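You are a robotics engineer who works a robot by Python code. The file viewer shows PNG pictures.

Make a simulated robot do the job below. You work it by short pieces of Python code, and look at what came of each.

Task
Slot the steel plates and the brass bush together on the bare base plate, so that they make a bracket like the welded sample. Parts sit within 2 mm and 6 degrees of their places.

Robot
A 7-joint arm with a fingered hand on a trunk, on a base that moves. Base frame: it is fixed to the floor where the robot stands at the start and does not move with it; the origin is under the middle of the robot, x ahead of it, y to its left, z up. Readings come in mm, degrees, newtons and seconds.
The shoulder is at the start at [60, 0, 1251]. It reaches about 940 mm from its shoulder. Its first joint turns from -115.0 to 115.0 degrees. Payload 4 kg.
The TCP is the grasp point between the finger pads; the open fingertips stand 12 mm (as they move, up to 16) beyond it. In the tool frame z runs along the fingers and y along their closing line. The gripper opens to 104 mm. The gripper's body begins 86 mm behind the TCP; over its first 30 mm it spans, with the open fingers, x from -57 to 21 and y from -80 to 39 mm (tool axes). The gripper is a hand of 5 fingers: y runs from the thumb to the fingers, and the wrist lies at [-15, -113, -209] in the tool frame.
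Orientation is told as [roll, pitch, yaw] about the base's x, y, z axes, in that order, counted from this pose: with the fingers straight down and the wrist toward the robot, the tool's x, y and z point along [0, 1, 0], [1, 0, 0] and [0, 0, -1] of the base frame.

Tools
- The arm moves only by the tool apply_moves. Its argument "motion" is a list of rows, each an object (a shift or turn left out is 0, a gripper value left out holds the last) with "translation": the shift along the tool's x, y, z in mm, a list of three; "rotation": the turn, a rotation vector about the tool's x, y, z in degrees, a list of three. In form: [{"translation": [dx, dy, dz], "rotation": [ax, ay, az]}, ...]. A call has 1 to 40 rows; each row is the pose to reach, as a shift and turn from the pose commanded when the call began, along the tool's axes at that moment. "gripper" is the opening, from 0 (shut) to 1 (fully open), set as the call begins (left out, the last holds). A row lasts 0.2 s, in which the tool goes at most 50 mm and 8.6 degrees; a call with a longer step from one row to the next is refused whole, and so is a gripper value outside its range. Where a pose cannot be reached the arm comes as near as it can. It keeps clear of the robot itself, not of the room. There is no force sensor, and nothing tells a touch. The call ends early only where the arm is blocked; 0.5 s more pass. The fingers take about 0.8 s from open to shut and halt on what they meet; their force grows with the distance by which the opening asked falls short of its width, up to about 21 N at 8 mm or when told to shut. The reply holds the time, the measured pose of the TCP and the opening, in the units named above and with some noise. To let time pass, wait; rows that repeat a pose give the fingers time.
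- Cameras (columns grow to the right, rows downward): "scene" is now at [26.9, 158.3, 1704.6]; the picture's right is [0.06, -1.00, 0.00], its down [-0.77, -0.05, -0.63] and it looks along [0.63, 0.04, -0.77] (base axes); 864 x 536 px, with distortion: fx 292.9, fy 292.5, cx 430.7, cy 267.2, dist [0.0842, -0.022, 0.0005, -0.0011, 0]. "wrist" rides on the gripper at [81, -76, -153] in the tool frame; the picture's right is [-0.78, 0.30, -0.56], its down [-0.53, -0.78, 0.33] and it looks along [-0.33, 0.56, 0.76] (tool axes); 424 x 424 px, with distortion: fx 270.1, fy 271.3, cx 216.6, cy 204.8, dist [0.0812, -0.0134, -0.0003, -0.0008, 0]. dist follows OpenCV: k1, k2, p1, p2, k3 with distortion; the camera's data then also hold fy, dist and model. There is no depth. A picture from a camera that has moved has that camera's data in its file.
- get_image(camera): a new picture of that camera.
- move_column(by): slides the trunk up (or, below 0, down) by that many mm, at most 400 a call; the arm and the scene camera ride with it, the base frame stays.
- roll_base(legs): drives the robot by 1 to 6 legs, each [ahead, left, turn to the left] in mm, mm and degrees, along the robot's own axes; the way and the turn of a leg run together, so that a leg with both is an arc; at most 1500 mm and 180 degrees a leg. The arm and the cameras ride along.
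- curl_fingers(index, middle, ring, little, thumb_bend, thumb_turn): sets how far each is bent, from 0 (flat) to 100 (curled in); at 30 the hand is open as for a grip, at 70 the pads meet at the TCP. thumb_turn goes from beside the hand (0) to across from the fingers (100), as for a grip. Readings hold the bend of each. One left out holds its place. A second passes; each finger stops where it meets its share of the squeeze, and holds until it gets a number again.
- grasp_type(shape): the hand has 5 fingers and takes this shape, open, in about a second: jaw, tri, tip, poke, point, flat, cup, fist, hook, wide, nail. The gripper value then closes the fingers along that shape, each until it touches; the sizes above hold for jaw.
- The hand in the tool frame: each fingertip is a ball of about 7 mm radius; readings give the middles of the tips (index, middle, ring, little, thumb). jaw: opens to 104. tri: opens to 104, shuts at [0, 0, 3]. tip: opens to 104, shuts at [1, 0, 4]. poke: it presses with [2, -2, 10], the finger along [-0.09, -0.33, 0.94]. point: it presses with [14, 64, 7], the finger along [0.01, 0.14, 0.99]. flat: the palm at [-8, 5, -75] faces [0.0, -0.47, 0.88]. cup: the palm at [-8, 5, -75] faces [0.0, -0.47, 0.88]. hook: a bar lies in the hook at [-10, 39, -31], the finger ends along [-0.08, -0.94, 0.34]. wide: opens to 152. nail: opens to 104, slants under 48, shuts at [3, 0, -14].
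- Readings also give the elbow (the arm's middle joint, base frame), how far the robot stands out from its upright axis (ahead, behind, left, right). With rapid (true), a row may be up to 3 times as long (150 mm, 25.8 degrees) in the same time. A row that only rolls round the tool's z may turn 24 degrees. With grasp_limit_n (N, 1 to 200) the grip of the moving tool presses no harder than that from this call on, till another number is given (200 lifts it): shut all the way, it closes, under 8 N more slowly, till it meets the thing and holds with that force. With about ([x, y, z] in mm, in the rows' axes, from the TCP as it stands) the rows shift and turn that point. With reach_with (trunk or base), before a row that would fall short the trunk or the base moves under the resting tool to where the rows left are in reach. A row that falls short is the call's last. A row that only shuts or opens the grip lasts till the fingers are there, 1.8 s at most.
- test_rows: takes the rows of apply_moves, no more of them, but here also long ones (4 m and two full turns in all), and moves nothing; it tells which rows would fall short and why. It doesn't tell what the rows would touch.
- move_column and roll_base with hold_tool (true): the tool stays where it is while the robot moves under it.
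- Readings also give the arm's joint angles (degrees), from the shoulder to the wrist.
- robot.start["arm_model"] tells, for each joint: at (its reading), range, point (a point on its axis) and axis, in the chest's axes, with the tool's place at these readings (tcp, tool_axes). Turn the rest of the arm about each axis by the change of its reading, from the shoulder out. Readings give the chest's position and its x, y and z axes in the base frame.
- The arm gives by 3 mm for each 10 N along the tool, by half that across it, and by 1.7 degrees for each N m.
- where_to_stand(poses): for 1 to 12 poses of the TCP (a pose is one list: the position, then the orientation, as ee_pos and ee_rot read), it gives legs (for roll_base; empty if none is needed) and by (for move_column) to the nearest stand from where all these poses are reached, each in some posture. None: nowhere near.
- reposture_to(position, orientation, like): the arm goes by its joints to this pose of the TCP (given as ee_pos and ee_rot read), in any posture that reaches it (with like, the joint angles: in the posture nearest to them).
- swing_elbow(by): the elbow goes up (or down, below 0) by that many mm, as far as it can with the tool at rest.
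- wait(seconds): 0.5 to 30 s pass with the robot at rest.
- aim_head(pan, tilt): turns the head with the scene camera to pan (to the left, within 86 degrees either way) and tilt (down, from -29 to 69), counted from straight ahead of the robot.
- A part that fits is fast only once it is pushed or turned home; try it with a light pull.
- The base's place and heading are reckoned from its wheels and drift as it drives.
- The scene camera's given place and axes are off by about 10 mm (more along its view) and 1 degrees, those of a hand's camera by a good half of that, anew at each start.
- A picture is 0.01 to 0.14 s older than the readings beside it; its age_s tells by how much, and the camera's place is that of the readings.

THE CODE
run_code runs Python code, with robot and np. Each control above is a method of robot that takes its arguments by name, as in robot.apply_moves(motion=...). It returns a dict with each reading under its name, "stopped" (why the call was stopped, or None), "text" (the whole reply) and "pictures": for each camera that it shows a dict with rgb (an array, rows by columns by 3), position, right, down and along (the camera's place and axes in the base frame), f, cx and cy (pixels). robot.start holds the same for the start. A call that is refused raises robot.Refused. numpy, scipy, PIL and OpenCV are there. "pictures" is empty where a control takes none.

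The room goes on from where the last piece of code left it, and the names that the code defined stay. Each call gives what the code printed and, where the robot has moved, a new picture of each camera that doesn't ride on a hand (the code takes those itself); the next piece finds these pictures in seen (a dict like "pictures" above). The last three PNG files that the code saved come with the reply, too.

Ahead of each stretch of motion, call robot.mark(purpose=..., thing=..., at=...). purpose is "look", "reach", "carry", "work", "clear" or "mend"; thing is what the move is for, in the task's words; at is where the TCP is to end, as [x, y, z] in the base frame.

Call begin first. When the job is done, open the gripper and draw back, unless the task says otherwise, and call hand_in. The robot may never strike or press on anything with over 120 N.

Request:
begin()

```text
The code runs in /workdir/runs/start0.
clock: 0.0
ee_pos: [424.3, -199.1, 1227.5]
ee_rot: [0.0, 0.0, 0.1]
gripper_width: 103.9
shape: jaw
bend: [30.0, 30.0, 30.0, 30.0, 30.0, 97.0]
fingertips: [[6.4, 58.4, 3.2], [-11.3, 58.9, 4.2], [-28.8, 58.8, 0.3], [-43.3, 57.5, -19.0], [-1.0, -58.9, 1.8]]
joint angles: [42.9, 3.4, 2.3, 114.6, 38.4, 38.9, -66.2]
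elbow: [74.7, -11.2, 1599.5]
trunk travel left (down, up): [-831.0, 159.0]
robot x, y, heading: [1.2, 3.3, 0.1]
stands out: [500.0, 276.0, 276.0, 276.0]
chest position: [-0.2, 0.6, 1251.1]
chest axes: [[1.0, 0.0, -0.0007], [0.0, 1.0, -0.0001], [0.0007, 0.0001, 1.0]]
head pan, tilt: [3.5, 50.7]
at 0 s; pictures: scene
```

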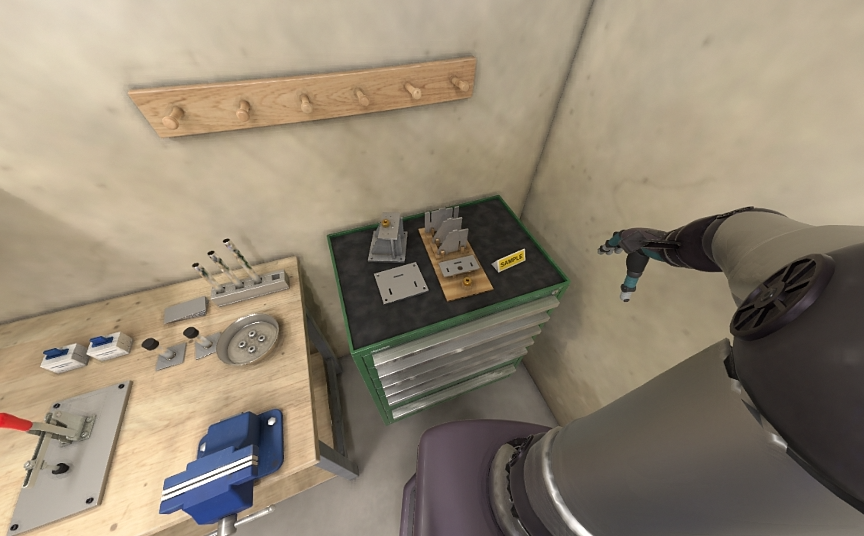

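```python
import numpy as np, cv2, json
from PIL import Image
s=robot.start
for k,v in s.items():
    if k!='pictures': print(k,v)
p=s['pictures']
for k,v in p.items():
    print(k,{a:b for a,b in v.items() if a!='rgb'})
im=p['scene']['rgb']
c=im[180:330,340:560]
Image.fromarray(c).resize((1320,900),Image.LANCZOS).save('a.png')
r=robot.get_image(camera='wrist')
print(r['text'])
Image.fromarray(r['pictures']['wrist']['rgb']).resize((848,848),Image.LANCZOS).save('b.png')
```

```text
stopped None
text clock: 0.0
ee_pos: [424.3, -199.1, 1227.5]
ee_rot: [0.0, 0.0, 0.1]
gripper_width: 103.9
shape: jaw
bend: [30.0, 30.0, 30.0, 30.0, 30.0, 97.0]
fingertips: [[6.4, 58.4, 3.2], [-11.3, 58.9, 4.2], [-28.8, 58.8, 0.3], [-43.3, 57.5, -19.0], [-1.0, -58.9, 1.8]]
joint angles: [42.9, 3.4, 2.3, 114.6, 38.4, 38.9, -66.2]
elbow: [74.7, -11.2, 1599.5]
trunk travel left (down, up): [-831.0, 159.0]
robot x, y, heading: [1.2, 3.3, 0.1]
stands out: [500.0, 276.0, 276.0, 276.0]
chest position: [-0.2, 0.6, 1251.1]
chest axes: [[1.0, 0.0, -0.0007], [0.0, 1.0, -0.0001], [0.0007, 0.0001, 1.0]]
head pan, tilt: [3.5, 50.7]
clock 0.0
ee_pos [424.3, -199.1, 1227.5]
ee_rot [0.0, 0.0, 0.1]
gripper_width 103.9
shape jaw
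bend [30.0, 30.0, 30.0, 30.0, 30.0, 97.0]
fingertips [[6.4, 58.4, 3.2], [-11.3, 58.9, 4.2], [-28.8, 58.8, 0.3], [-43.3, 57.5, -19.0], [-1.0, -58.9, 1.8]]
joint angles [42.9, 3.4, 2.3, 114.6, 38.4, 38.9, -66.2]
elbow [74.7, -11.2, 1599.5]
trunk travel left (down, up) [-831.0, 159.0]
robot x, y, heading [1.2, 3.3, 0.1]
stands out [500.0, 276.0, 276.0, 276.0]
chest position [-0.2, 0.6, 1251.1]
chest axes [[1.0, 0.0, -0.0007], [0.0, 1.0, -0.0001], [0.0007, 0.0001, 1.0]]
head pan, tilt [3.5, 50.7]
arm_model {'at': [42.92, 3.38, 2.26, 114.57, 38.4, 38.93, -66.18], 'range': [[-112.0, 112.0], [-18.0, 155.0], [-147.0, 147.0], [2.0, 152.0], [-164.0, 164.0], [-115.0, 115.0], [-172.0, 172.0]], 'point': [[59.2, -0.2, -99.8], [59.2, -0.2, 0.2], [63.6, -4.4, 105.0], [74.0, -14.3, 349.6], [149.2, -78.6, 297.1], [308.9, -215.5, 185.7], [351.1, -215.4, 129.8]], 'axis': [[0.0007, 0.0001, -1.0], [0.681, 0.7322, 0.0006], [0.0425, -0.0403, 0.9983], [0.6517, 0.7585, 0.0029], [0.6711, -0.5748, -0.4682], [0.7303, 0.4037, 0.5511], [0.6023, 0.0001, -0.7983]], 'slides': [False, False, False, False, False, False, False], 'tcp': [422.5, -200.4, -23.5], 'tool_axes': [[0.0001, 1.0, 0.0002], [1.0, -0.0001, 0.0006], [0.0006, 0.0002, -1.0]]}
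scene {'position': array([  26.9,  158.3, 1704.6]), 'right': array([ 6.110e-02, -9.981e-01,  1.000e-04]), 'down': array([-0.773 , -0.0474, -0.6326]), 'along': array([ 0.6315,  0.0386, -0.7744]), 'f': 292.9, 'cx': 430.7, 'cy': 267.2, 'fy': 292.5, 'dist': array([ 0.0842, -0.022 ,  0.0005, -0.0011,  0.    ]), 'model': 'radial', 'age_s': 0.109}
wrist {'position': array([ 348.2, -118.7, 1379.9]), 'right': array([ 0.2968, -0.7762,  0.5561]), 'down': array([-0.777 , -0.5349, -0.3319]), 'along': array([ 0.5551, -0.3336, -0.7619]), 'f': 270.1, 'cx': 216.6, 'cy': 204.8, 'fy': 271.3, 'dist': array([ 0.0812, -0.0134, -0.0003, -0.0008,  0.    ]), 'model': 'radial', 'age_s': 0.103}
taken
at 0 s; pictures: a.png, b.png
```

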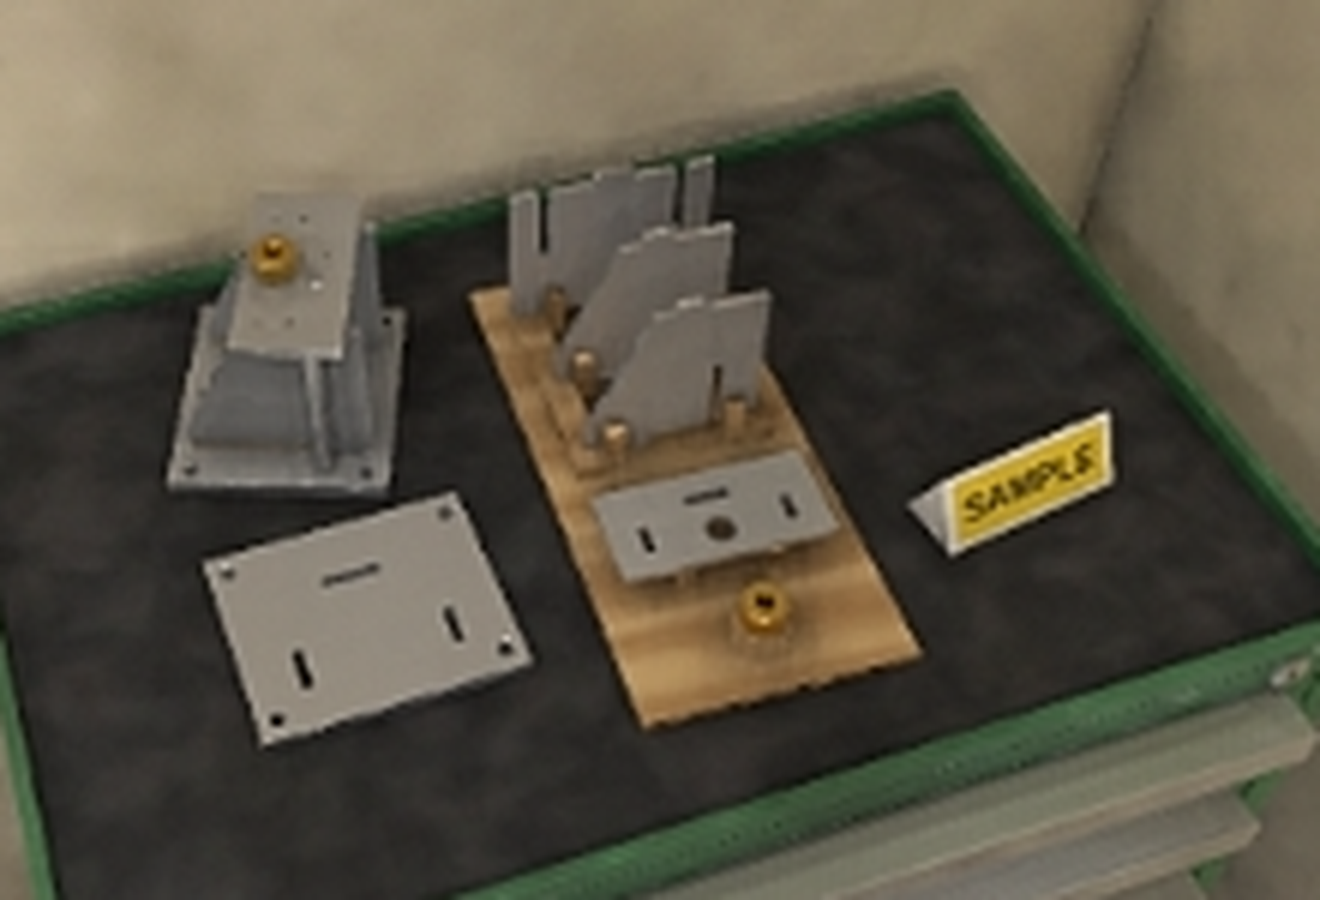

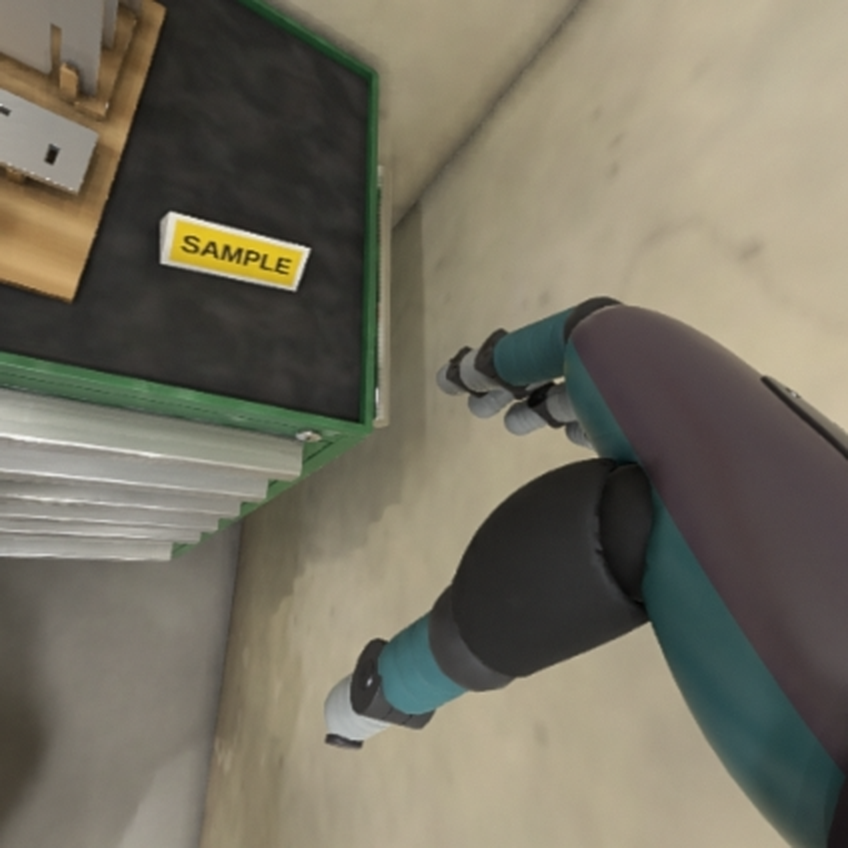

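```python
import pickle, time
from scipy.spatial.transform import Rotation as Rot
from scipy.optimize import least_squares
np.set_printoptions(precision=2,suppress=True,linewidth=160)
P={}
P['s0']=s['pictures']['scene']; P['w0']=r['pictures']['wrist']
def Kof(c): return np.array([[c['f'],0,c['cx']],[0,c.get('fy',c['f']),c['cy']],[0,0,1.]])
def Rc(c):
    M=np.array([c['right'],c['down'],c['along']]).T
    u,_,vt=np.linalg.svd(M); return u@vt
def ray(c,uv):
    n=cv2.undistortPoints(np.array(uv,float).reshape(-1,1,2),Kof(c),np.array(c['dist'],float)).reshape(-1,2)
    d=np.c_[n,np.ones(len(n))]@Rc(c).T
    return d/np.linalg.norm(d,axis=1)[:,None]
def onz(c,uv,z):
    d=ray(c,uv); o=np.array(c['position'],float)
    return o+d*((z-o[2])/d[:,2])[:,None]
def proj(c,X):
    X=(np.array(X,float).reshape(-1,3)-c['position'])@Rc(c)
    return cv2.projectPoints(X,np.zeros(3),np.zeros(3),Kof(c),np.array(c['dist'],float))[0].reshape(-1,2)
def tri(obs):
    A=np.zeros((3,3));b=np.zeros(3)
    for c,uv in obs:
        d=ray(c,[uv])[0];M=np.eye(3)-np.outer(d,d);A+=M;b+=M@c['position']
    X=np.linalg.solve(A,b)
    return X,[ (proj(c,X)[0]-uv).round(1).tolist() for c,uv in obs]
def crop(c,x0,y0,x1,y1,k,fn,pts=None,grid=True):
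    im=c['rgb'] if isinstance(c,dict) else c
    a=cv2.resize(np.ascontiguousarray(im[y0:y1,x0:x1]),None,fx=k,fy=k,interpolation=cv2.INTER_CUBIC)
    if grid:
        st=10 if k>=5 else 20
        for x in range((x0//st+1)*st,x1,st):
            X=int((x-x0+.5)*k); cv2.line(a,(X,0),(X,8),(255,0,0),1); cv2.putText(a,str(x),(X-12,20),0,.38,(255,255,0),1)
        for y in range((y0//st+1)*st,y1,st):
            Y=int((y-y0+.5)*k); cv2.line(a,(0,Y),(8,Y),(255,0,0),1); cv2.putText(a,str(y),(10,Y+4),0,.38,(255,255,0),1)
    if pts is not None:
        for q in pts:
            cv2.drawMarker(a,(int((q[0]-x0+.5)*k),int((q[1]-y0+.5)*k)),(255,0,0),cv2.MARKER_CROSS,9,1)
    if fn: Image.fromarray(a).save(fn)
    return a
def S(x,y): return (340+x/6-.5,180+y/6-.5)
def W(x,y): return (x/2-.5,y/2-.5)
for n,a,b in [('sign TR',S(1111,410),W(311,249)),('sign BR',S(1115,485),W(297,291)),('sign BL',S(952,556),W(165,263)),('cab back R',S(955,90),W(376,70)),('cab front R',(570,281),W(372,428)),('board FR',S(922,655),W(72,301)),('top plate slot',S(789,506),W(52,154)),('top pl corner',S(840,528),W(79,193))]:
    print(n,*tri([(P['s0'],a),(P['w0'],b)]))
```

```text
sign TR [ 727.91 -118.96  967.24] [[0.0, 1.1], [0.9, -1.7]]
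sign BR [ 709.9  -129.84  924.03] [[0.2, 1.0], [0.6, -1.6]]
sign BL [643.19 -29.8  934.41] [[0.2, 1.0], [0.6, -1.9]]
cab back R [1069.71  -65.59  933.24] [[0.0, -0.0], [-0.0, 0.0]]
cab front R [ 610.97 -251.33  945.62] [[1.4, 1.4], [-0.3, -3.0]]
board FR [561.72  -5.55 950.84] [[0.5, 1.4], [0.5, -3.1]]
top plate slot [648.06  63.52 965.37] [[0.1, 0.9], [0.7, -2.0]]
top pl corner [634.63  35.98 963.61] [[0.2, 1.2], [0.8, -2.5]]
at 0 s; pictures: none, as the robot has not moved
```

```python
c=P['s0']
print('cab',onz(c,[(327,235),(499,194),(570,281),(353,354)],940))
print('base',onz(c,[S(203,562),S(456,491),S(534,661),S(262,745)],936))
print('slots',onz(c,[S(323,583),S(381,568),S(298,651),S(309,688),S(449,607),S(460,641)],936))
print('sample base',onz(c,[S(203,308),S(406,310),S(388,491),S(167,485)],936))
print('board',onz(c,[S(470,294),S(922,655),S(645,727)],945))
print('bench',onz(c,[(297,256),(320,460)],900))
print('floor',onz(c,[(388,424),(519,363),(357,478)],0))
crop(c,360,200,500,310,9,'a.png')
```

```text
cab [[ 779.24  584.11  940.  ]
 [1063.98  -65.27  940.  ]
 [ 620.83 -251.56  940.  ]
 [ 336.96  386.04  940.  ]]
base [[616.41 385.14 936.  ]
 [676.48 250.44 936.  ]
 [560.79 197.93 936.  ]
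 [500.51 333.11 936.  ]]
slots [[605.82 317.02 936.  ]
 [618.14 286.56 936.  ]
 [559.74 323.77 936.  ]
 [536.59 314.43 936.  ]
 [593.62 246.43 936.  ]
 [571.39 238.36 936.  ]]
sample base [[816.57 422.14 936.  ]
 [823.06 295.59 936.  ]
 [674.09 289.33 936.  ]
 [670.79 415.95 936.  ]]
board [[830.53 255.72 945.  ]
 [571.12  -5.53 945.  ]
 [517.22 138.28 945.  ]]
bench [[705.69 681.53 900.  ]
 [108.79 412.1  900.  ]]
floor [[ 363.18  398.2     0.  ]
 [ 724.24 -317.9     0.  ]
 [ 141.25  505.02    0.  ]]
at 0 s; pictures: a.png
```

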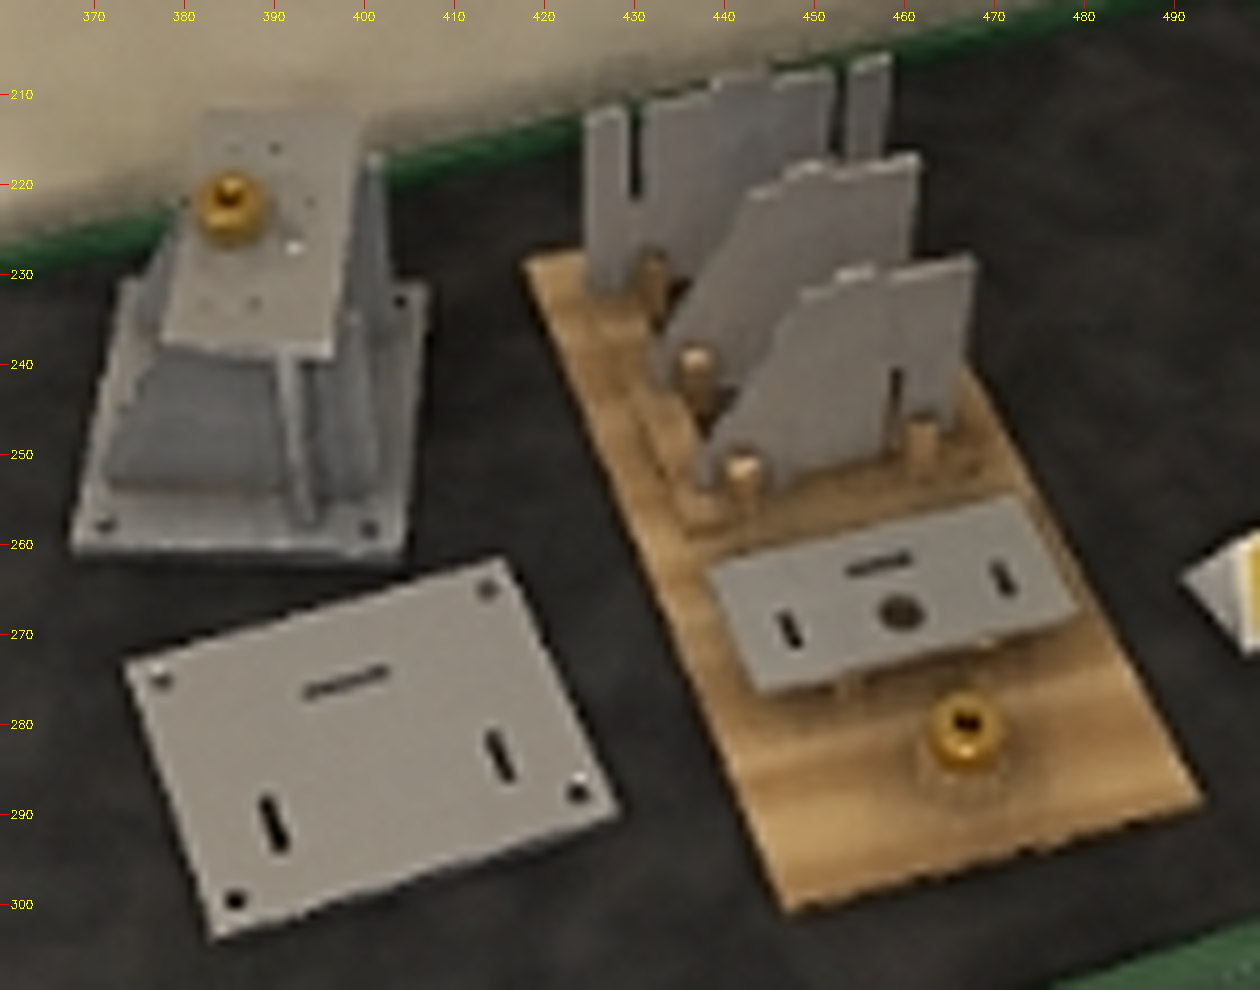

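```python
am=s['arm_model']
R0=np.array([[0,1,0],[1,0,0],[0,0,-1.]]).T
def Rrpy(rpy): return Rot.from_euler('xyz',rpy,degrees=True).as_matrix()@R0
def rpyR(R): return Rot.from_matrix(R@R0.T).as_euler('xyz',degrees=True)
AX=np.array(am['axis']);AX/=np.linalg.norm(AX,axis=1)[:,None];PT=np.array(am['point']);Q0=np.array(am['at']);RNG=np.array(am['range'])
def fk(q,full=False):
    R=np.eye(3);t=np.zeros(3);pts=[]
    for i in range(7):
        pts.append(R@PT[i]+t)
        Ri=Rot.from_rotvec(AX[i]*np.radians(q[i]-Q0[i])).as_matrix()
        t=t+R@(PT[i]-Ri@PT[i]);R=R@Ri
    p=R@np.array(am['tcp'])+t; Rt=R@np.array(am['tool_axes']).T
    return (p,Rt,np.array(pts)) if full else (p,Rt)
def ik(p,R,q0,chest=np.array([0,0,1251.]),hd=0,w=0.02):
    Rb=Rot.from_euler('z',hd,degrees=True).as_matrix()
    pl=Rb.T@(np.array(p)-chest);Rl=Rb.T@R
    def f(q):
        a,b=fk(q); return np.r_[a-pl,200*Rot.from_matrix(b@Rl.T).as_rotvec(),w*(q-q0)]
    o=least_squares(f,np.clip(q0,RNG[:,0]+1,RNG[:,1]-1),bounds=(RNG[:,0],RNG[:,1]))
    return o.x,np.linalg.norm(o.fun[:6])
poses={'webpick':([790,170,1020],22),'webplace':([612,302,1015],24),'g1pick':([735,135,1020],22),'g2pick':([685,110,1020],22),'gLplace':([575,330,1015],114),'gRplace':([610,255,1015],114),'top':([625,100,965],22),'topplace':([600,296,1035],24),'bush':([570,75,970],22)}
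for ch,hd in [([0,0,1251],0),([0,0,1100],0),([100,40,1251],0),([100,40,1150],20),([60,130,1150],20)]:
    print(ch,hd)
    for n,(p_,y) in poses.items():
        q,e=ik(p_,Rrpy([0,0,y]),Q0,np.array(ch,float),hd)
        print('  ',n,q.round(0),round(e,1),fk(q,True)[2][3].round(0))
print(robot.where_to_stand(poses=[list(p_)+[0,0,y] for p_,y in poses.values()])['text'])
```

```text
[0, 0, 1251] 0
   webpick [-14.  69. -10.  47.  29.  30. -29.] 0.0 [376.  79. 127.]
   webplace [-38.  52. -15.  85.  43.  10. -31.] 0.0 [275. 170. 218.]
   g1pick [-10.  59.  -5.  67.  34.  21. -42.] 0.0 [353.  54. 183.]
   g2pick [ -5.  52.   2.  82.  39.  14. -52.] 0.0 [332.  23. 218.]
   gLplace [ -13.   67.   20.   55.   21.   63. -103.] 0.0 [372.  72. 140.]
   gRplace [  -7.   68.   18.   51.   21.   70. -108.] 0.0 [382.  37. 131.]
   top [  9.  54.  19.  95.  39.  -2. -64.] 0.0 [339. -44. 206.]
   topplace [-39.  48. -16.  88.  41.  10. -30.] 0.0 [260. 163. 235.]
   bush [ 21.  51.  29. 107.  31.  -9. -62.] 0.0 [314. -96. 220.]
[0, 0, 1100] 0
   webpick [-14.  58. -10.  42.  21.  45. -21.] 0.0 [347.  71. 185.]
   webplace [-40.  37. -18.  81.  17.  27.  -8.] 0.0 [220. 135. 280.]
   g1pick [-12.  46.  -7.  63.  23.  36. -28.] 0.0 [306.  51. 243.]
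   g2pick [ -8.  37.  -4.  78.  24.  31. -33.] 0.0 [269.  31. 278.]
   gLplace [-14.  55.  20.  50.  22.  77. -94.] 0.0 [337.  67. 203.]
   gRplace [  -7.   57.   18.   47.   22.   83. -100.] 0.0 [349.  36. 193.]
   top [ -5.  34.   0.  95.  32.  18. -44.] 0.0 [252.  17. 292.]
   topplace [-39.  33. -17.  83.  14.  28.  -6.] 0.0 [207. 122. 293.]
   bush [  3.  26.   7. 106.  35.  15. -51.] 0.0 [213.  -9. 315.]
[100, 40, 1251] 0
   webpick [ -8.  52.  -1.  80.  38.  15. -48.] 0.0 [334.  40. 214.]
   webplace [-20.  40.  12. 108.  60. -11. -60.] 0.0 [272.  77. 267.]
   g1pick [  3.  46.  10.  94.  42.   7. -60.] 0.0 [311. -11. 243.]
   g2pick [ 15.  43.  22. 105.  40.   0. -65.] 0.0 [288. -63. 257.]
   gLplace [  -3.   54.   28.   86.   20.   48. -107.] 0.0 [342.  16. 206.]
   gRplace [   4.   55.   26.   83.   18.   54. -113.] 0.0 [344. -21. 202.]
   top [ 28.  51.  34. 115.  23. -14. -59.] 0.0 [ 298. -129.  221.]
   topplace [-22.  36.  10. 111.  64.  -9. -63.] 0.0 [249.  76. 284.]
   bush [ 38.  49.  38. 126.  16. -19. -57.] 0.0 [ 266. -164.  230.]
[100, 40, 1150] 20
   webpick [ 10.  43.  -7.  78.  32.  27. -40.] 0.0 [293. -41. 257.]
   webplace [-23.  27. -20. 108.  34.  11. -28.] 0.0 [203.  61. 313.]
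   g1pick [ 17.  35.  -1.  92.  36.  22. -49.] 0.0 [250. -58. 288.]
   g2pick [ 24.  28.   4. 103.  39.  18. -57.] 0.0 [210. -69. 308.]
   gLplace [  17.   41.   25.   85.   25.   60. -105.] 0.0 [281. -67. 263.]
   gRplace [  24.   43.   22.   82.   23.   66. -111.] 0.0 [277. -97. 256.]
   top [ 46.  31.  28. 116.  42.   3. -69.] 0.0 [ 185. -132.  299.]
   topplace [-25.  23. -21. 110.  28.  13. -21.] 0.0 [181.  56. 323.]
   bush [  33.   22.    7.  126.   92.   15. -118.] 0.1 [169. -72. 325.]
[60, 130, 1150] 20
   webpick [ 22.  48.  -4.  68.  33.  34. -48.] 0.0 [302. -96. 233.]
   webplace [  5.  26.  -2. 107.  37.  13. -45.] 0.0 [213. -14. 314.]
   g1pick [ 28.  41.   1.  81.  36.  30. -57.] 0.0 [ 260. -108.  266.]
   g2pick [ 35.  35.   5.  92.  40.  27. -65.] 0.0 [ 222. -115.  288.]
   gLplace [  25.   43.   22.   81.   23.   68. -113.] 0.0 [ 276. -103.  255.]
   gRplace [  31.   47.   19.   74.   21.   75. -118.] 0.0 [ 278. -131.  240.]
   top [ 49.  35.  18. 105.  48.  16. -83.] 0.0 [ 192. -153.  286.]
   topplace [  5.  22.  -3. 109.  33.  15. -41.] 0.0 [191. -12. 324.]
   bush [ 58.  30.  22. 114.  56.  17. -96.] 0.0 [ 151. -150.  303.]
legs: [[75.0, 0.0, 0.0]]
by: 0.0
at 0 s; pictures: scene
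```

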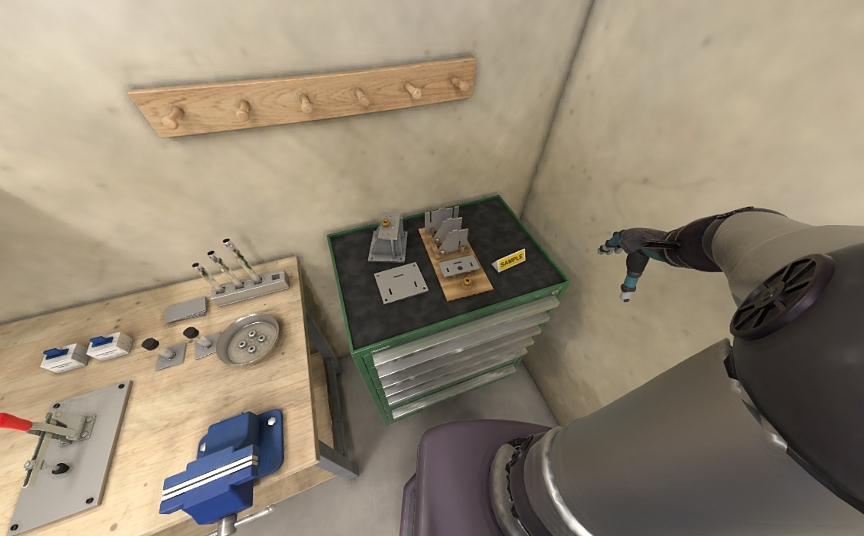

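```python
LOG=[]
def snap(name,cams=('wrist','scene'),n=4):
    out={}
    for cam in cams:
        rs=[robot.get_image(camera=cam) for i in range(n)]
        c=dict(rs[-1]['pictures'][cam])
        c['rgbf']=np.mean([x['pictures'][cam]['rgb'].astype(np.float32) for x in rs],0)
        c['rgb']=c['rgbf'].round().astype(np.uint8)
        for k in('position','right','down','along'): c[k]=np.mean([x['pictures'][cam][k] for x in rs],0)
        c['ee']=np.mean([x['ee_pos'] for x in rs],0) if 'ee_pos' in rs[0] else None
        c['rot']=np.mean([x['ee_rot'] for x in rs],0) if 'ee_rot' in rs[0] else None
        c['rd']={k:v for k,v in rs[-1].items() if k not in('pictures','text')}
        P[cam[0]+name]=c
    pickle.dump(P,open('P.pkl','wb'))
robot.mark(purpose='reach',thing='steel plate (web) in the rack',at=[553,-17,1227])
r=robot.roll_base(legs=[[90,10,20]])
print(r['text'])
snap('1')
print(P['w1']['rd'],P['w1']['ee'])
crop(P['w1'],0,0,424,424,2,'b.png')
```

```text
clock: 1.8
ee_pos: [554.0, -16.5, 1226.0]
ee_rot: [0.0, 0.1, 20.1]
gripper_width: 103.7
shape: jaw
bend: [30.0, 30.0, 30.0, 30.0, 30.0, 97.0]
fingertips: [[6.4, 58.4, 3.2], [-11.3, 58.9, 4.2], [-28.8, 58.8, 0.3], [-43.3, 57.5, -19.0], [-1.0, -58.9, 1.8]]
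joint angles: [42.9, 3.4, 2.3, 114.6, 38.3, 38.9, -66.1]
elbow: [162.7, 39.2, 1602.4]
trunk travel left (down, up): [-831.0, 159.0]
robot x, y, heading: [90.6, 25.9, 20.0]
stands out: [501.0, 276.0, 276.0, 276.0]
chest position: [88.6, 25.3, 1249.9]
chest axes: [[0.9389, 0.3442, -0.0009], [-0.3442, 0.9389, -0.0001], [0.0008, 0.0004, 1.0]]
head pan, tilt: [3.5, 50.7]
{'stopped': None, 'taken': ''} None
at 2 s; pictures: scene, b.png
```

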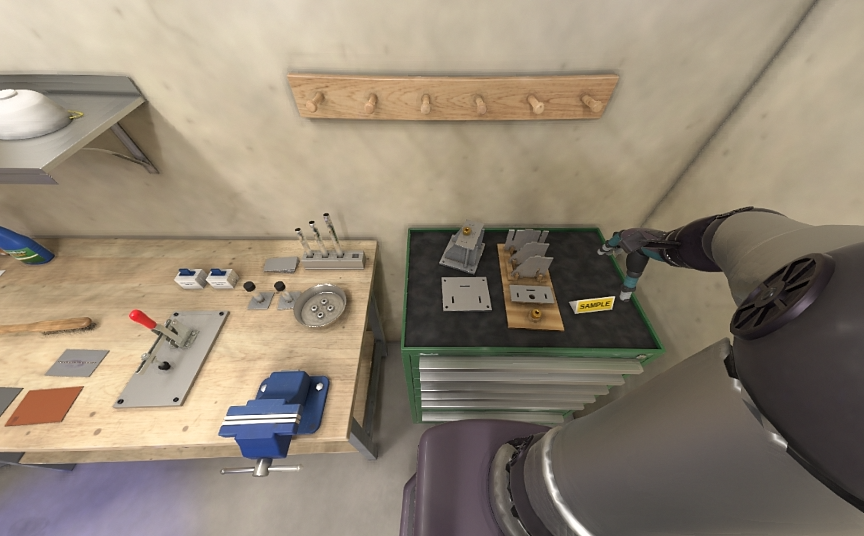

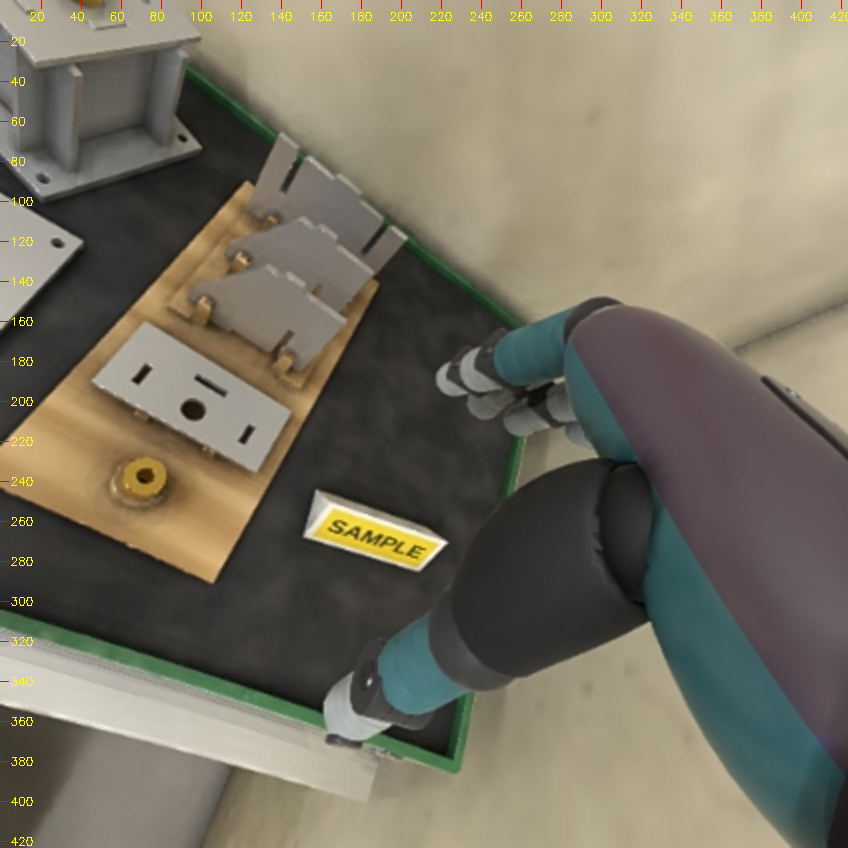

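```python
crop(P['w1'],80,55,215,200,8,'a.png')
crop(P['w1'],35,150,160,265,8,'b.png')
crop(P['s1'],430,215,570,335,9,'c.png')
print({k:v for k,v in P['w1'].items() if k not in('rgb','rgbf')})
print({k:v for k,v in P['s1'].items() if k not in('rgb','rgbf')})
```

```text
{'position': array([ 455.1,   33.8, 1379.2]), 'right': array([ 0.55, -0.63,  0.56]), 'down': array([-0.55, -0.77, -0.33]), 'along': array([ 0.64, -0.12, -0.76]), 'f': 270.1, 'cx': 216.6, 'cy': 204.8, 'fy': 271.3, 'dist': array([ 0.08, -0.01, -0.  , -0.  ,  0.  ]), 'model': 'radial', 'age_s': 0.092, 'ee': None, 'rot': None, 'rd': {'stopped': None, 'taken': ''}}
{'position': array([  58.3,  183.7, 1704.6]), 'right': array([ 0.4 , -0.92,  0.  ]), 'down': array([-0.71, -0.31, -0.63]), 'along': array([ 0.58,  0.25, -0.77]), 'f': 292.9, 'cx': 430.7, 'cy': 267.2, 'fy': 292.5, 'dist': array([ 0.08, -0.02,  0.  , -0.  ,  0.  ]), 'model': 'radial', 'age_s': 0.098, 'ee': None, 'rot': None, 'rd': {'stopped': None, 'taken': ''}}
at 2 s; pictures: a.png, b.png, c.png
```

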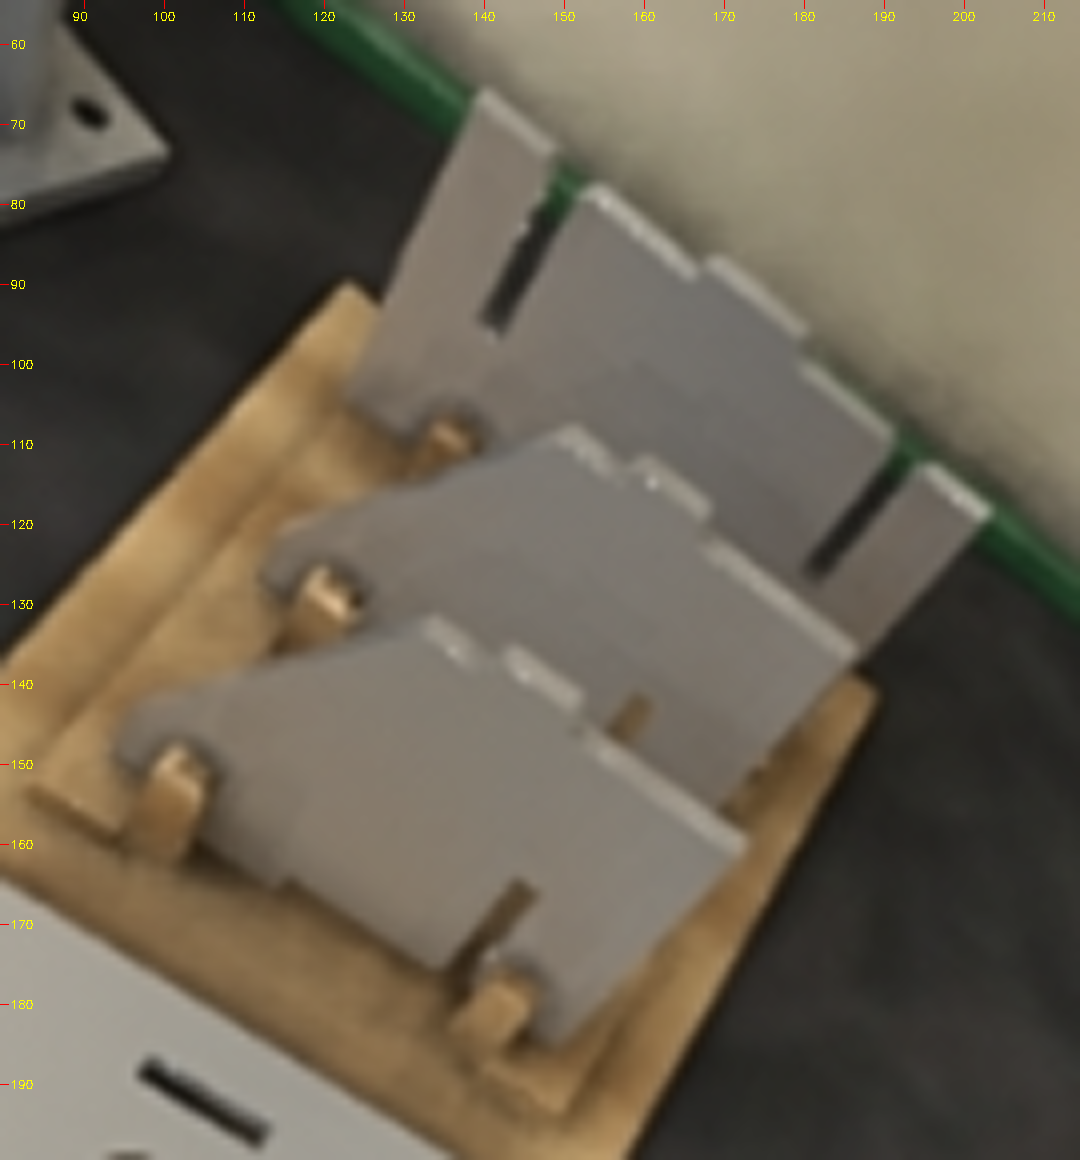

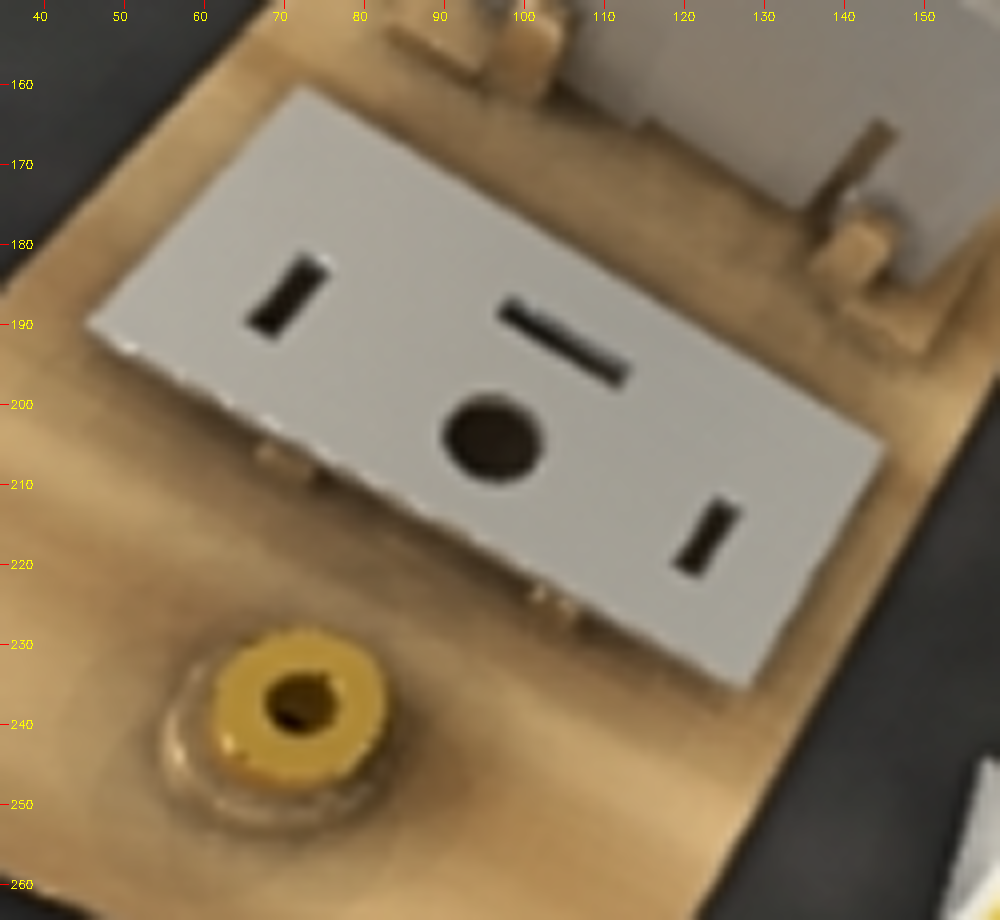

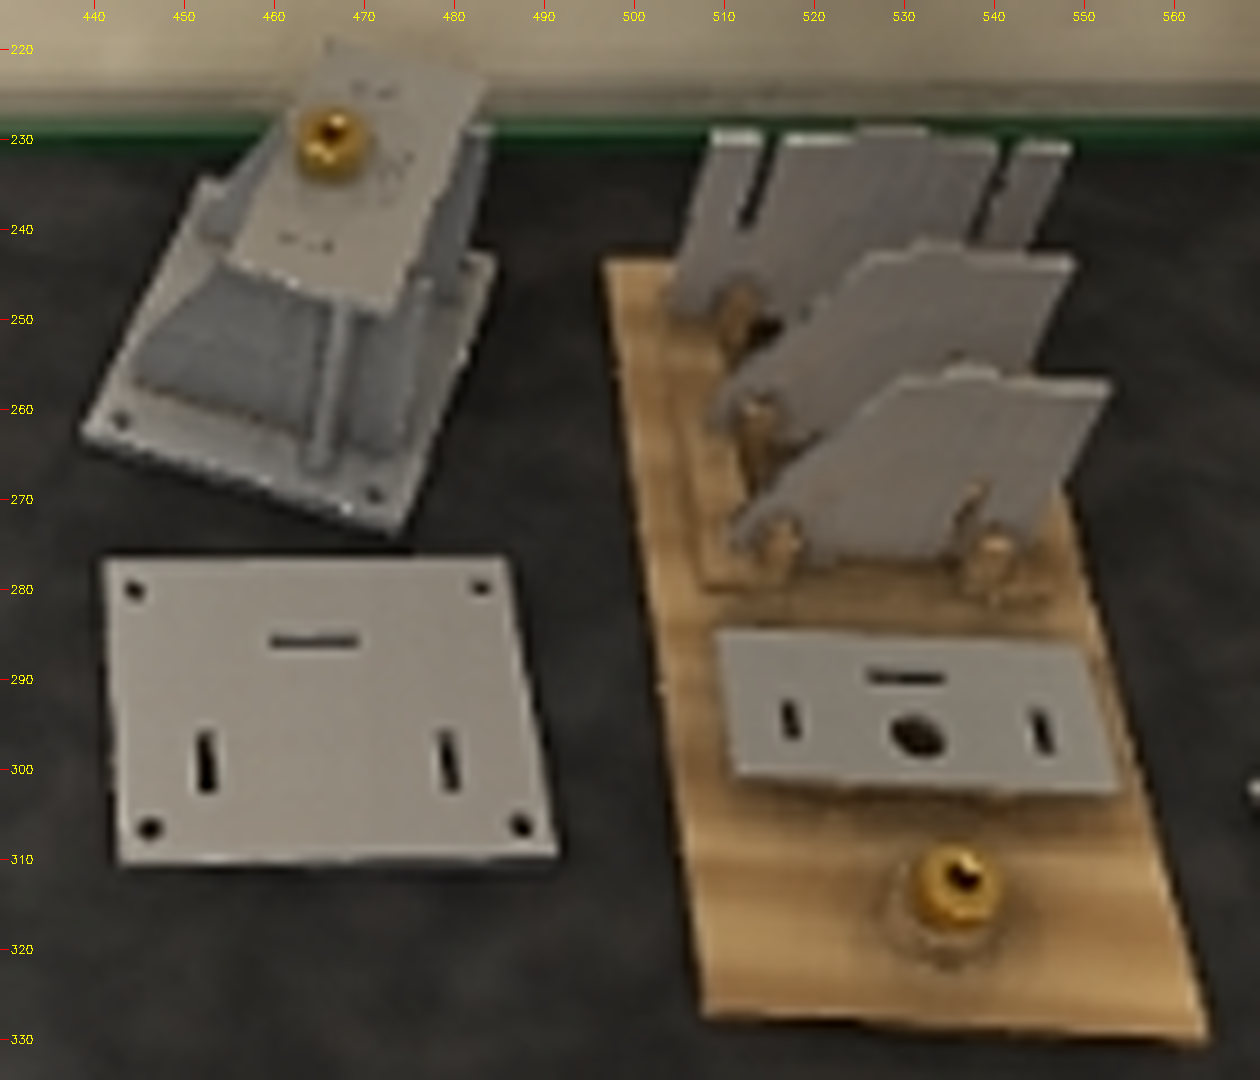

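```python
def Z(x0,y0,k): return lambda x,y:(x0+x/k-.5,y0+y/k-.5)
A=Z(80,55,8);B=Z(35,150,8);C=Z(430,215,9)
th=np.radians(23.5);U=np.array([np.cos(th),np.sin(th),0]);V=np.array([-np.sin(th),np.cos(th),0])
def uv(X): X=np.array(X); return np.stack([X@U,X@V,X[...,2]],-1)
L=[('web TL',A(481,93),C(712,134)),('web TR',A(989,514),C(1072,148)),('web slotL bot',A(490,330),C(745,226)),('web tab L',A(711,260),C(858,131)),('web BL',A(345,400),C(668,308)),
('g1 TR',A(856,655),C(1074,263)),('g1 TL',A(567,430),C(870,257)),('g2 TR',A(744,845),C(1110,387)),('g2 TL',A(428,622),C(900,379)),('g2 BR',A(556,1047),C(1027,560)),('g2 BL',A(112,750),C(728,545)),('g2 slot top',A(526,888),C(978,485)),
('top BL',B(300,84),C(716,628)),('top BR',B(888,447),C(1084,647)),('top FR',B(746,691),C(1120,792)),('top FL',B(85,323),C(735,773)),('top hole',B(492,438),C(917,737)),('top sL',B(288,296),C(791,720)),('top sR',B(707,538),C(1044,732)),('top sB',B(564,343),C(906,677)),('bush',B(301,704),C(963,878)),
('base BR',W(84,242),C(505,557)),('base holeBR',W(58,243),C(481,587)),('board FR',W(214,582),C(1209,1040))]
for n,a,b in L:
    X,e=tri([(P['w1'],a),(P['s1'],b)]);print(n,X,uv(X),e)
```

```text
web TL [ 802.96  232.51 1036.68] [ 829.08 -106.95 1036.68] [[0.9, -1.2], [-0.1, 0.7]]
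web TR [ 866.48  112.23 1020.01] [ 839.37 -242.58 1020.01] [[0.7, -0.7], [-0.1, 0.5]]
web slotL bot [808.97 211.33 989.29] [ 826.14 -128.77  989.29] [[1.3, -2.2], [-0.1, 1.4]]
web tab L [ 828.04  185.12 1034.86] [ 833.18 -160.41 1034.86] [[0.7, -0.8], [-0.1, 0.5]]
web BL [797.79 228.71 946.71] [ 822.82 -108.37  946.71] [[1.2, -2.5], [0.1, 1.5]]
g1 TR [ 800.05  101.31 1024.84] [ 774.1  -226.11 1024.84] [[1.0, -1.7], [-0.0, 1.1]]
g1 TL [ 766.58  166.87 1033.6 ] [ 769.54 -152.65 1033.6 ] [[0.9, -1.6], [-0.0, 0.9]]
g2 TR [ 733.04   81.06 1036.72] [ 704.56 -217.96 1036.72] [[1.0, -2.8], [0.4, 1.5]]
g2 TL [ 705.5   144.91 1040.7 ] [ 704.77 -148.42 1040.7 ] [[1.1, -2.8], [0.2, 1.5]]
g2 BR [719.17  80.13 957.57] [ 691.48 -213.29  957.57] [[0.4, -3.5], [1.0, 1.8]]
g2 BL [685.38 178.14 956.33] [ 699.57 -109.93  956.33] [[0.7, -3.1], [0.5, 1.5]]
g2 slot top [721.1  106.29 985.6 ] [ 703.68 -190.06  985.6 ] [[0.7, -3.0], [0.6, 1.6]]
top BL [640.05 172.96 966.69] [655.93 -96.6  966.69] [[0.5, -3.3], [0.6, 1.5]]
top BR [683.71  56.43 964.66] [ 649.5  -220.88  964.66] [[-0.1, -3.8], [1.3, 1.7]]
top FR [621.19  37.25 976.29] [ 584.52 -213.54  976.29] [[-1.0, -4.7], [2.0, 1.9]]
top FL [582.14 152.32 970.74] [594.59 -92.44 970.74] [[0.1, -4.0], [1.0, 1.7]]
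top hole [620.28 100.95 970.27] [ 609.09 -154.76  970.27] [[-0.1, -4.0], [1.2, 1.7]]
top sL [610.57 140.5  969.81] [ 615.95 -114.62  969.81] [[0.2, -3.9], [0.9, 1.7]]
top sR [637.15  63.52 972.75] [ 609.63 -195.81  972.75] [[-0.4, -4.2], [1.5, 1.8]]
top sB [644.53 108.95 967.59] [ 634.52 -157.09  967.59] [[0.1, -4.0], [1.1, 1.8]]
bush [560.22  79.42 989.26] [ 545.42 -150.55  989.26] [[-0.7, -4.6], [1.6, 1.7]]
base BR [654.46 249.72 949.  ] [699.75 -31.95 949.  ] [[0.8, -3.1], [0.4, 1.5]]
base holeBR [637.76 253.81 950.42] [686.08 -21.55 950.42] [[0.7, -2.8], [0.4, 1.3]]
board FR [551.15  -2.29 966.91] [ 504.52 -221.87  966.91] [[-1.9, -4.4], [2.4, 1.5]]
at 2 s; pictures: none, as the robot has not moved
```

```python
def XYZ(u,v,z): return u*U+v*V+np.array([0,0,z])
last=r
CMD=[np.array(r['ee_pos'],float),Rrpy(r['ee_rot'])]
def show(r):
    print('t',r['clock'],'stop',r['stopped'],'uvz',uv(np.array(r['ee_pos'])),'rot',r['ee_rot'],'w',r['gripper_width'],'| cmd',uv(CMD[0]),rpyR(CMD[1]),'q',r['joint angles'])
def path_rows(wps,step=35,astep=6.5,nmin=2,ease=True,blend=25):
    # wps: list of (p,R); returns list of (p,R) with rounded corners and eased ends
    ps=[CMD[0]]+[np.array(w[0],float) for w in wps];Rs=[CMD[1]]+[w[1] for w in wps]
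    D=[];
    for i in range(len(ps)-1):
        rv=Rot.from_matrix(Rs[i].T@Rs[i+1]).as_rotvec()
        L=max(np.linalg.norm(ps[i+1]-ps[i]),np.degrees(np.linalg.norm(rv))*step/astep,1e-3)
        n=max(2,int(L*2))
        for t in np.arange(n)/n: D.append(np.r_[ps[i]+(ps[i+1]-ps[i])*t,Rot.from_matrix(CMD[1].T@Rs[i]@Rot.from_rotvec(rv*t).as_matrix()).as_rotvec()])
    D.append(np.r_[ps[-1],Rot.from_matrix(CMD[1].T@Rs[-1]).as_rotvec()]);D=np.array(D)
    if len(wps)>1 and blend>0:
        k=int(blend*2);Dp=np.r_[np.repeat(D[:1],2*k,0),D,np.repeat(D[-1:],2*k,0)]
        D=np.array([np.convolve(Dp[:,j],np.ones(2*k+1)/(2*k+1),'valid') for j in range(6)]).T
    d=np.maximum(np.linalg.norm(np.diff(D[:,:3],axis=0),axis=1),np.degrees(np.linalg.norm(np.diff(D[:,3:],axis=0),axis=1))*step/astep)+1e-9
    sc=np.r_[0,np.cumsum(d)];L=sc[-1]
    n=max(nmin,int(np.ceil(L/step*(1.3 if ease else 1))))
    t=np.arange(1,n+1)/n
    if ease:
        a=.23;f=np.where(t<a,t*t/(2*a*(1-a)),np.where(t>1-a,1-(1-t)**2/(2*a*(1-a)),(t-a/2)/(1-a)))
    else: f=t
    Q=np.array([np.interp(f*L,sc,D[:,j]) for j in range(6)]).T
    return [(q[:3],CMD[1]@Rot.from_rotvec(q[3:]).as_matrix()) for q in Q]
def mkrows(poses):
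    return [{'translation':(CMD[1].T@(p-CMD[0])).tolist(),'rotation':np.degrees(Rot.from_matrix(CMD[1].T@R).as_rotvec()).tolist()} for p,R in poses]
def run(poses,**kw):
    global last
    r=robot.apply_moves(motion=mkrows(poses),**kw)
    CMD[0],CMD[1]=np.array(poses[-1][0],float),poses[-1][1]
    last=r;LOG.append((CMD[0].copy(),CMD[1].copy(),{k:v for k,v in r.items() if k!='pictures'}));show(r)
    if r['stopped']: print(r['text'])
    return r
def go(wps,step=35,astep=6.5,nmin=2,ease=True,blend=25,**kw): return run(path_rows(wps,step,astep,nmin,ease,blend),**kw)
def Y(y,r_=0,p_=0): return Rrpy([r_,p_,y])
def snap(name,cams=('wrist','scene'),n=6):
    for cam in cams:
        rs=[robot.get_image(camera=cam)['pictures'][cam] for i in range(n)]
        c=dict(rs[-1])
        c['rgbf']=np.mean([x['rgb'].astype(np.float32) for x in rs],0)
        c['rgb']=c['rgbf'].round().astype(np.uint8)
        c['allpos']=np.array([x['position'] for x in rs])
        for k in('position','right','down','along'): c[k]=np.mean([x[k] for x in rs],0)
        c['rd']={k:v for k,v in last.items() if k not in('pictures','text')};c['cmd']=(CMD[0].copy(),CMD[1].copy());c['cam']=cam
        P[cam[0]+name]=c
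    pickle.dump(P,open('P.pkl','wb'))
T=XYZ(640,-170,1150)
robot.mark(purpose='reach',thing='steel web plate in the rack',at=T.tolist())
r=robot.grasp_type(shape='tri');print(r['fingertips'],r['bend'])
r=go([(T,Y(22))],gripper=0.35);print(r['fingertips'],r['bend'])
snap('2');print(P['w2']['allpos'])
crop(P['w2'],0,0,424,424,2,'b.png')
```

```text
[[9.1, 57.6, 3.3], [-8.8, 59.2, 3.3], [-25.3, -7.8, -50.1], [-35.3, -9.7, -56.2], [-1.0, -58.9, 1.8]] [31.0, 30.0, 92.0, 92.0, 30.0, 97.0]
t 5.5 stop None uvz [ 640.3  -171.55 1151.8 ] rot [0.0, -0.1, 22.0] w 36.8 | cmd [ 640. -170. 1150.] [ 0.  0. 22.] q [26.7, 22.4, 6.9, 105.2, 32.7, 20.9, -50.4]
[[8.9, 23.9, 4.2], [-9.1, 24.1, 3.6], [-25.3, -6.5, -55.4], [-36.9, -7.5, -61.5], [-0.4, -26.8, 3.2]] [56.0, 57.0, 95.0, 96.0, 55.0, 100.0]
[[ 553.7  144.2 1306. ]
 [ 553.7  144.2 1306. ]
 [ 553.7  144.2 1306. ]
 [ 553.7  144.2 1306. ]
 [ 553.7  144.2 1306. ]
 [ 553.7  144.2 1306. ]]
at 6 s; pictures: scene, b.png
```

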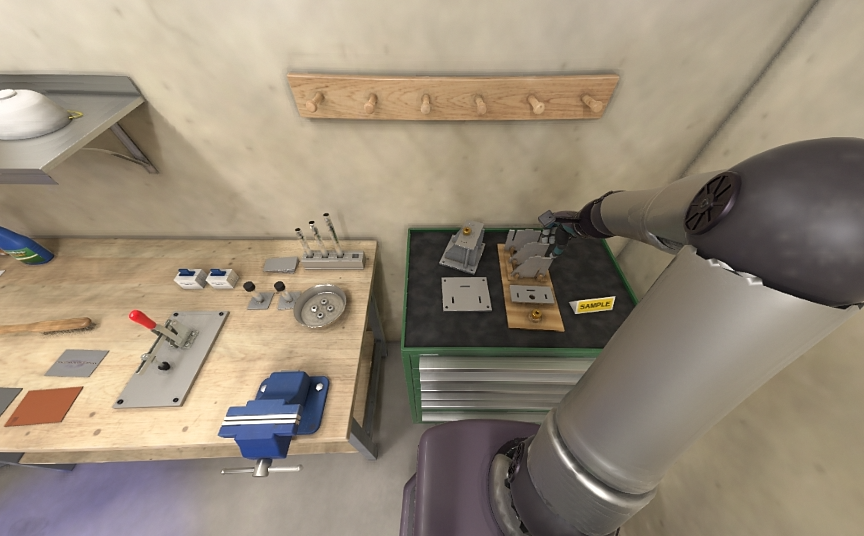

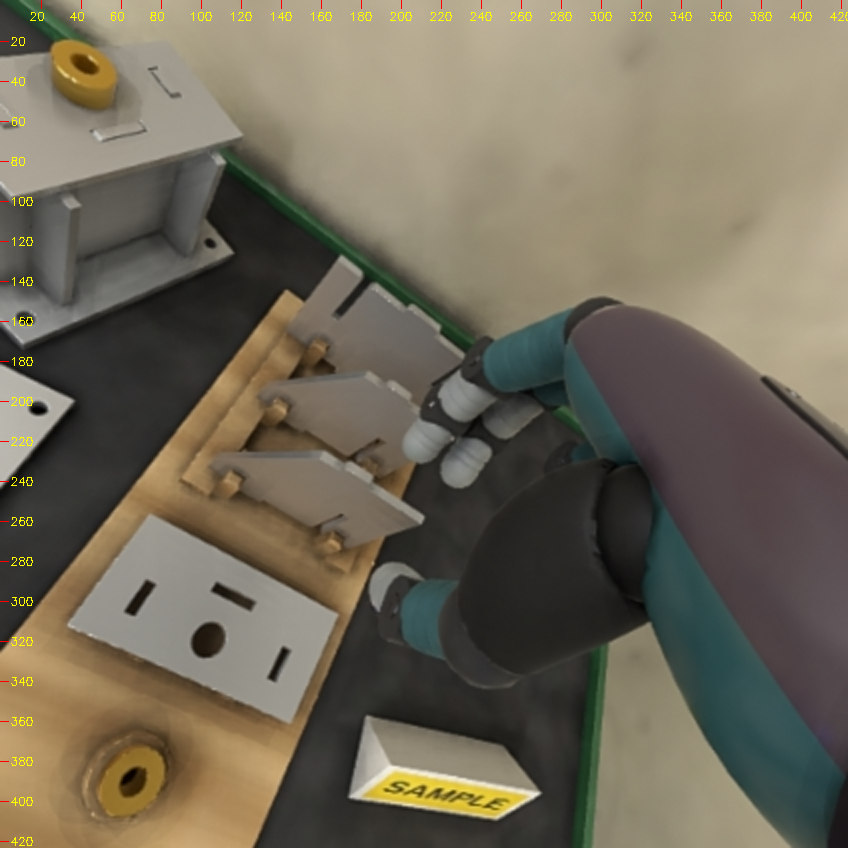

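```python
crop(P['w2'],85,120,240,295,7,'a.png')
crop(P['w2'],25,250,180,420,7,'b.png')
crop(P['w2'],0,10,130,230,5,'c.png')
```

```text
at 6 s; pictures: a.png, b.png, c.png
```

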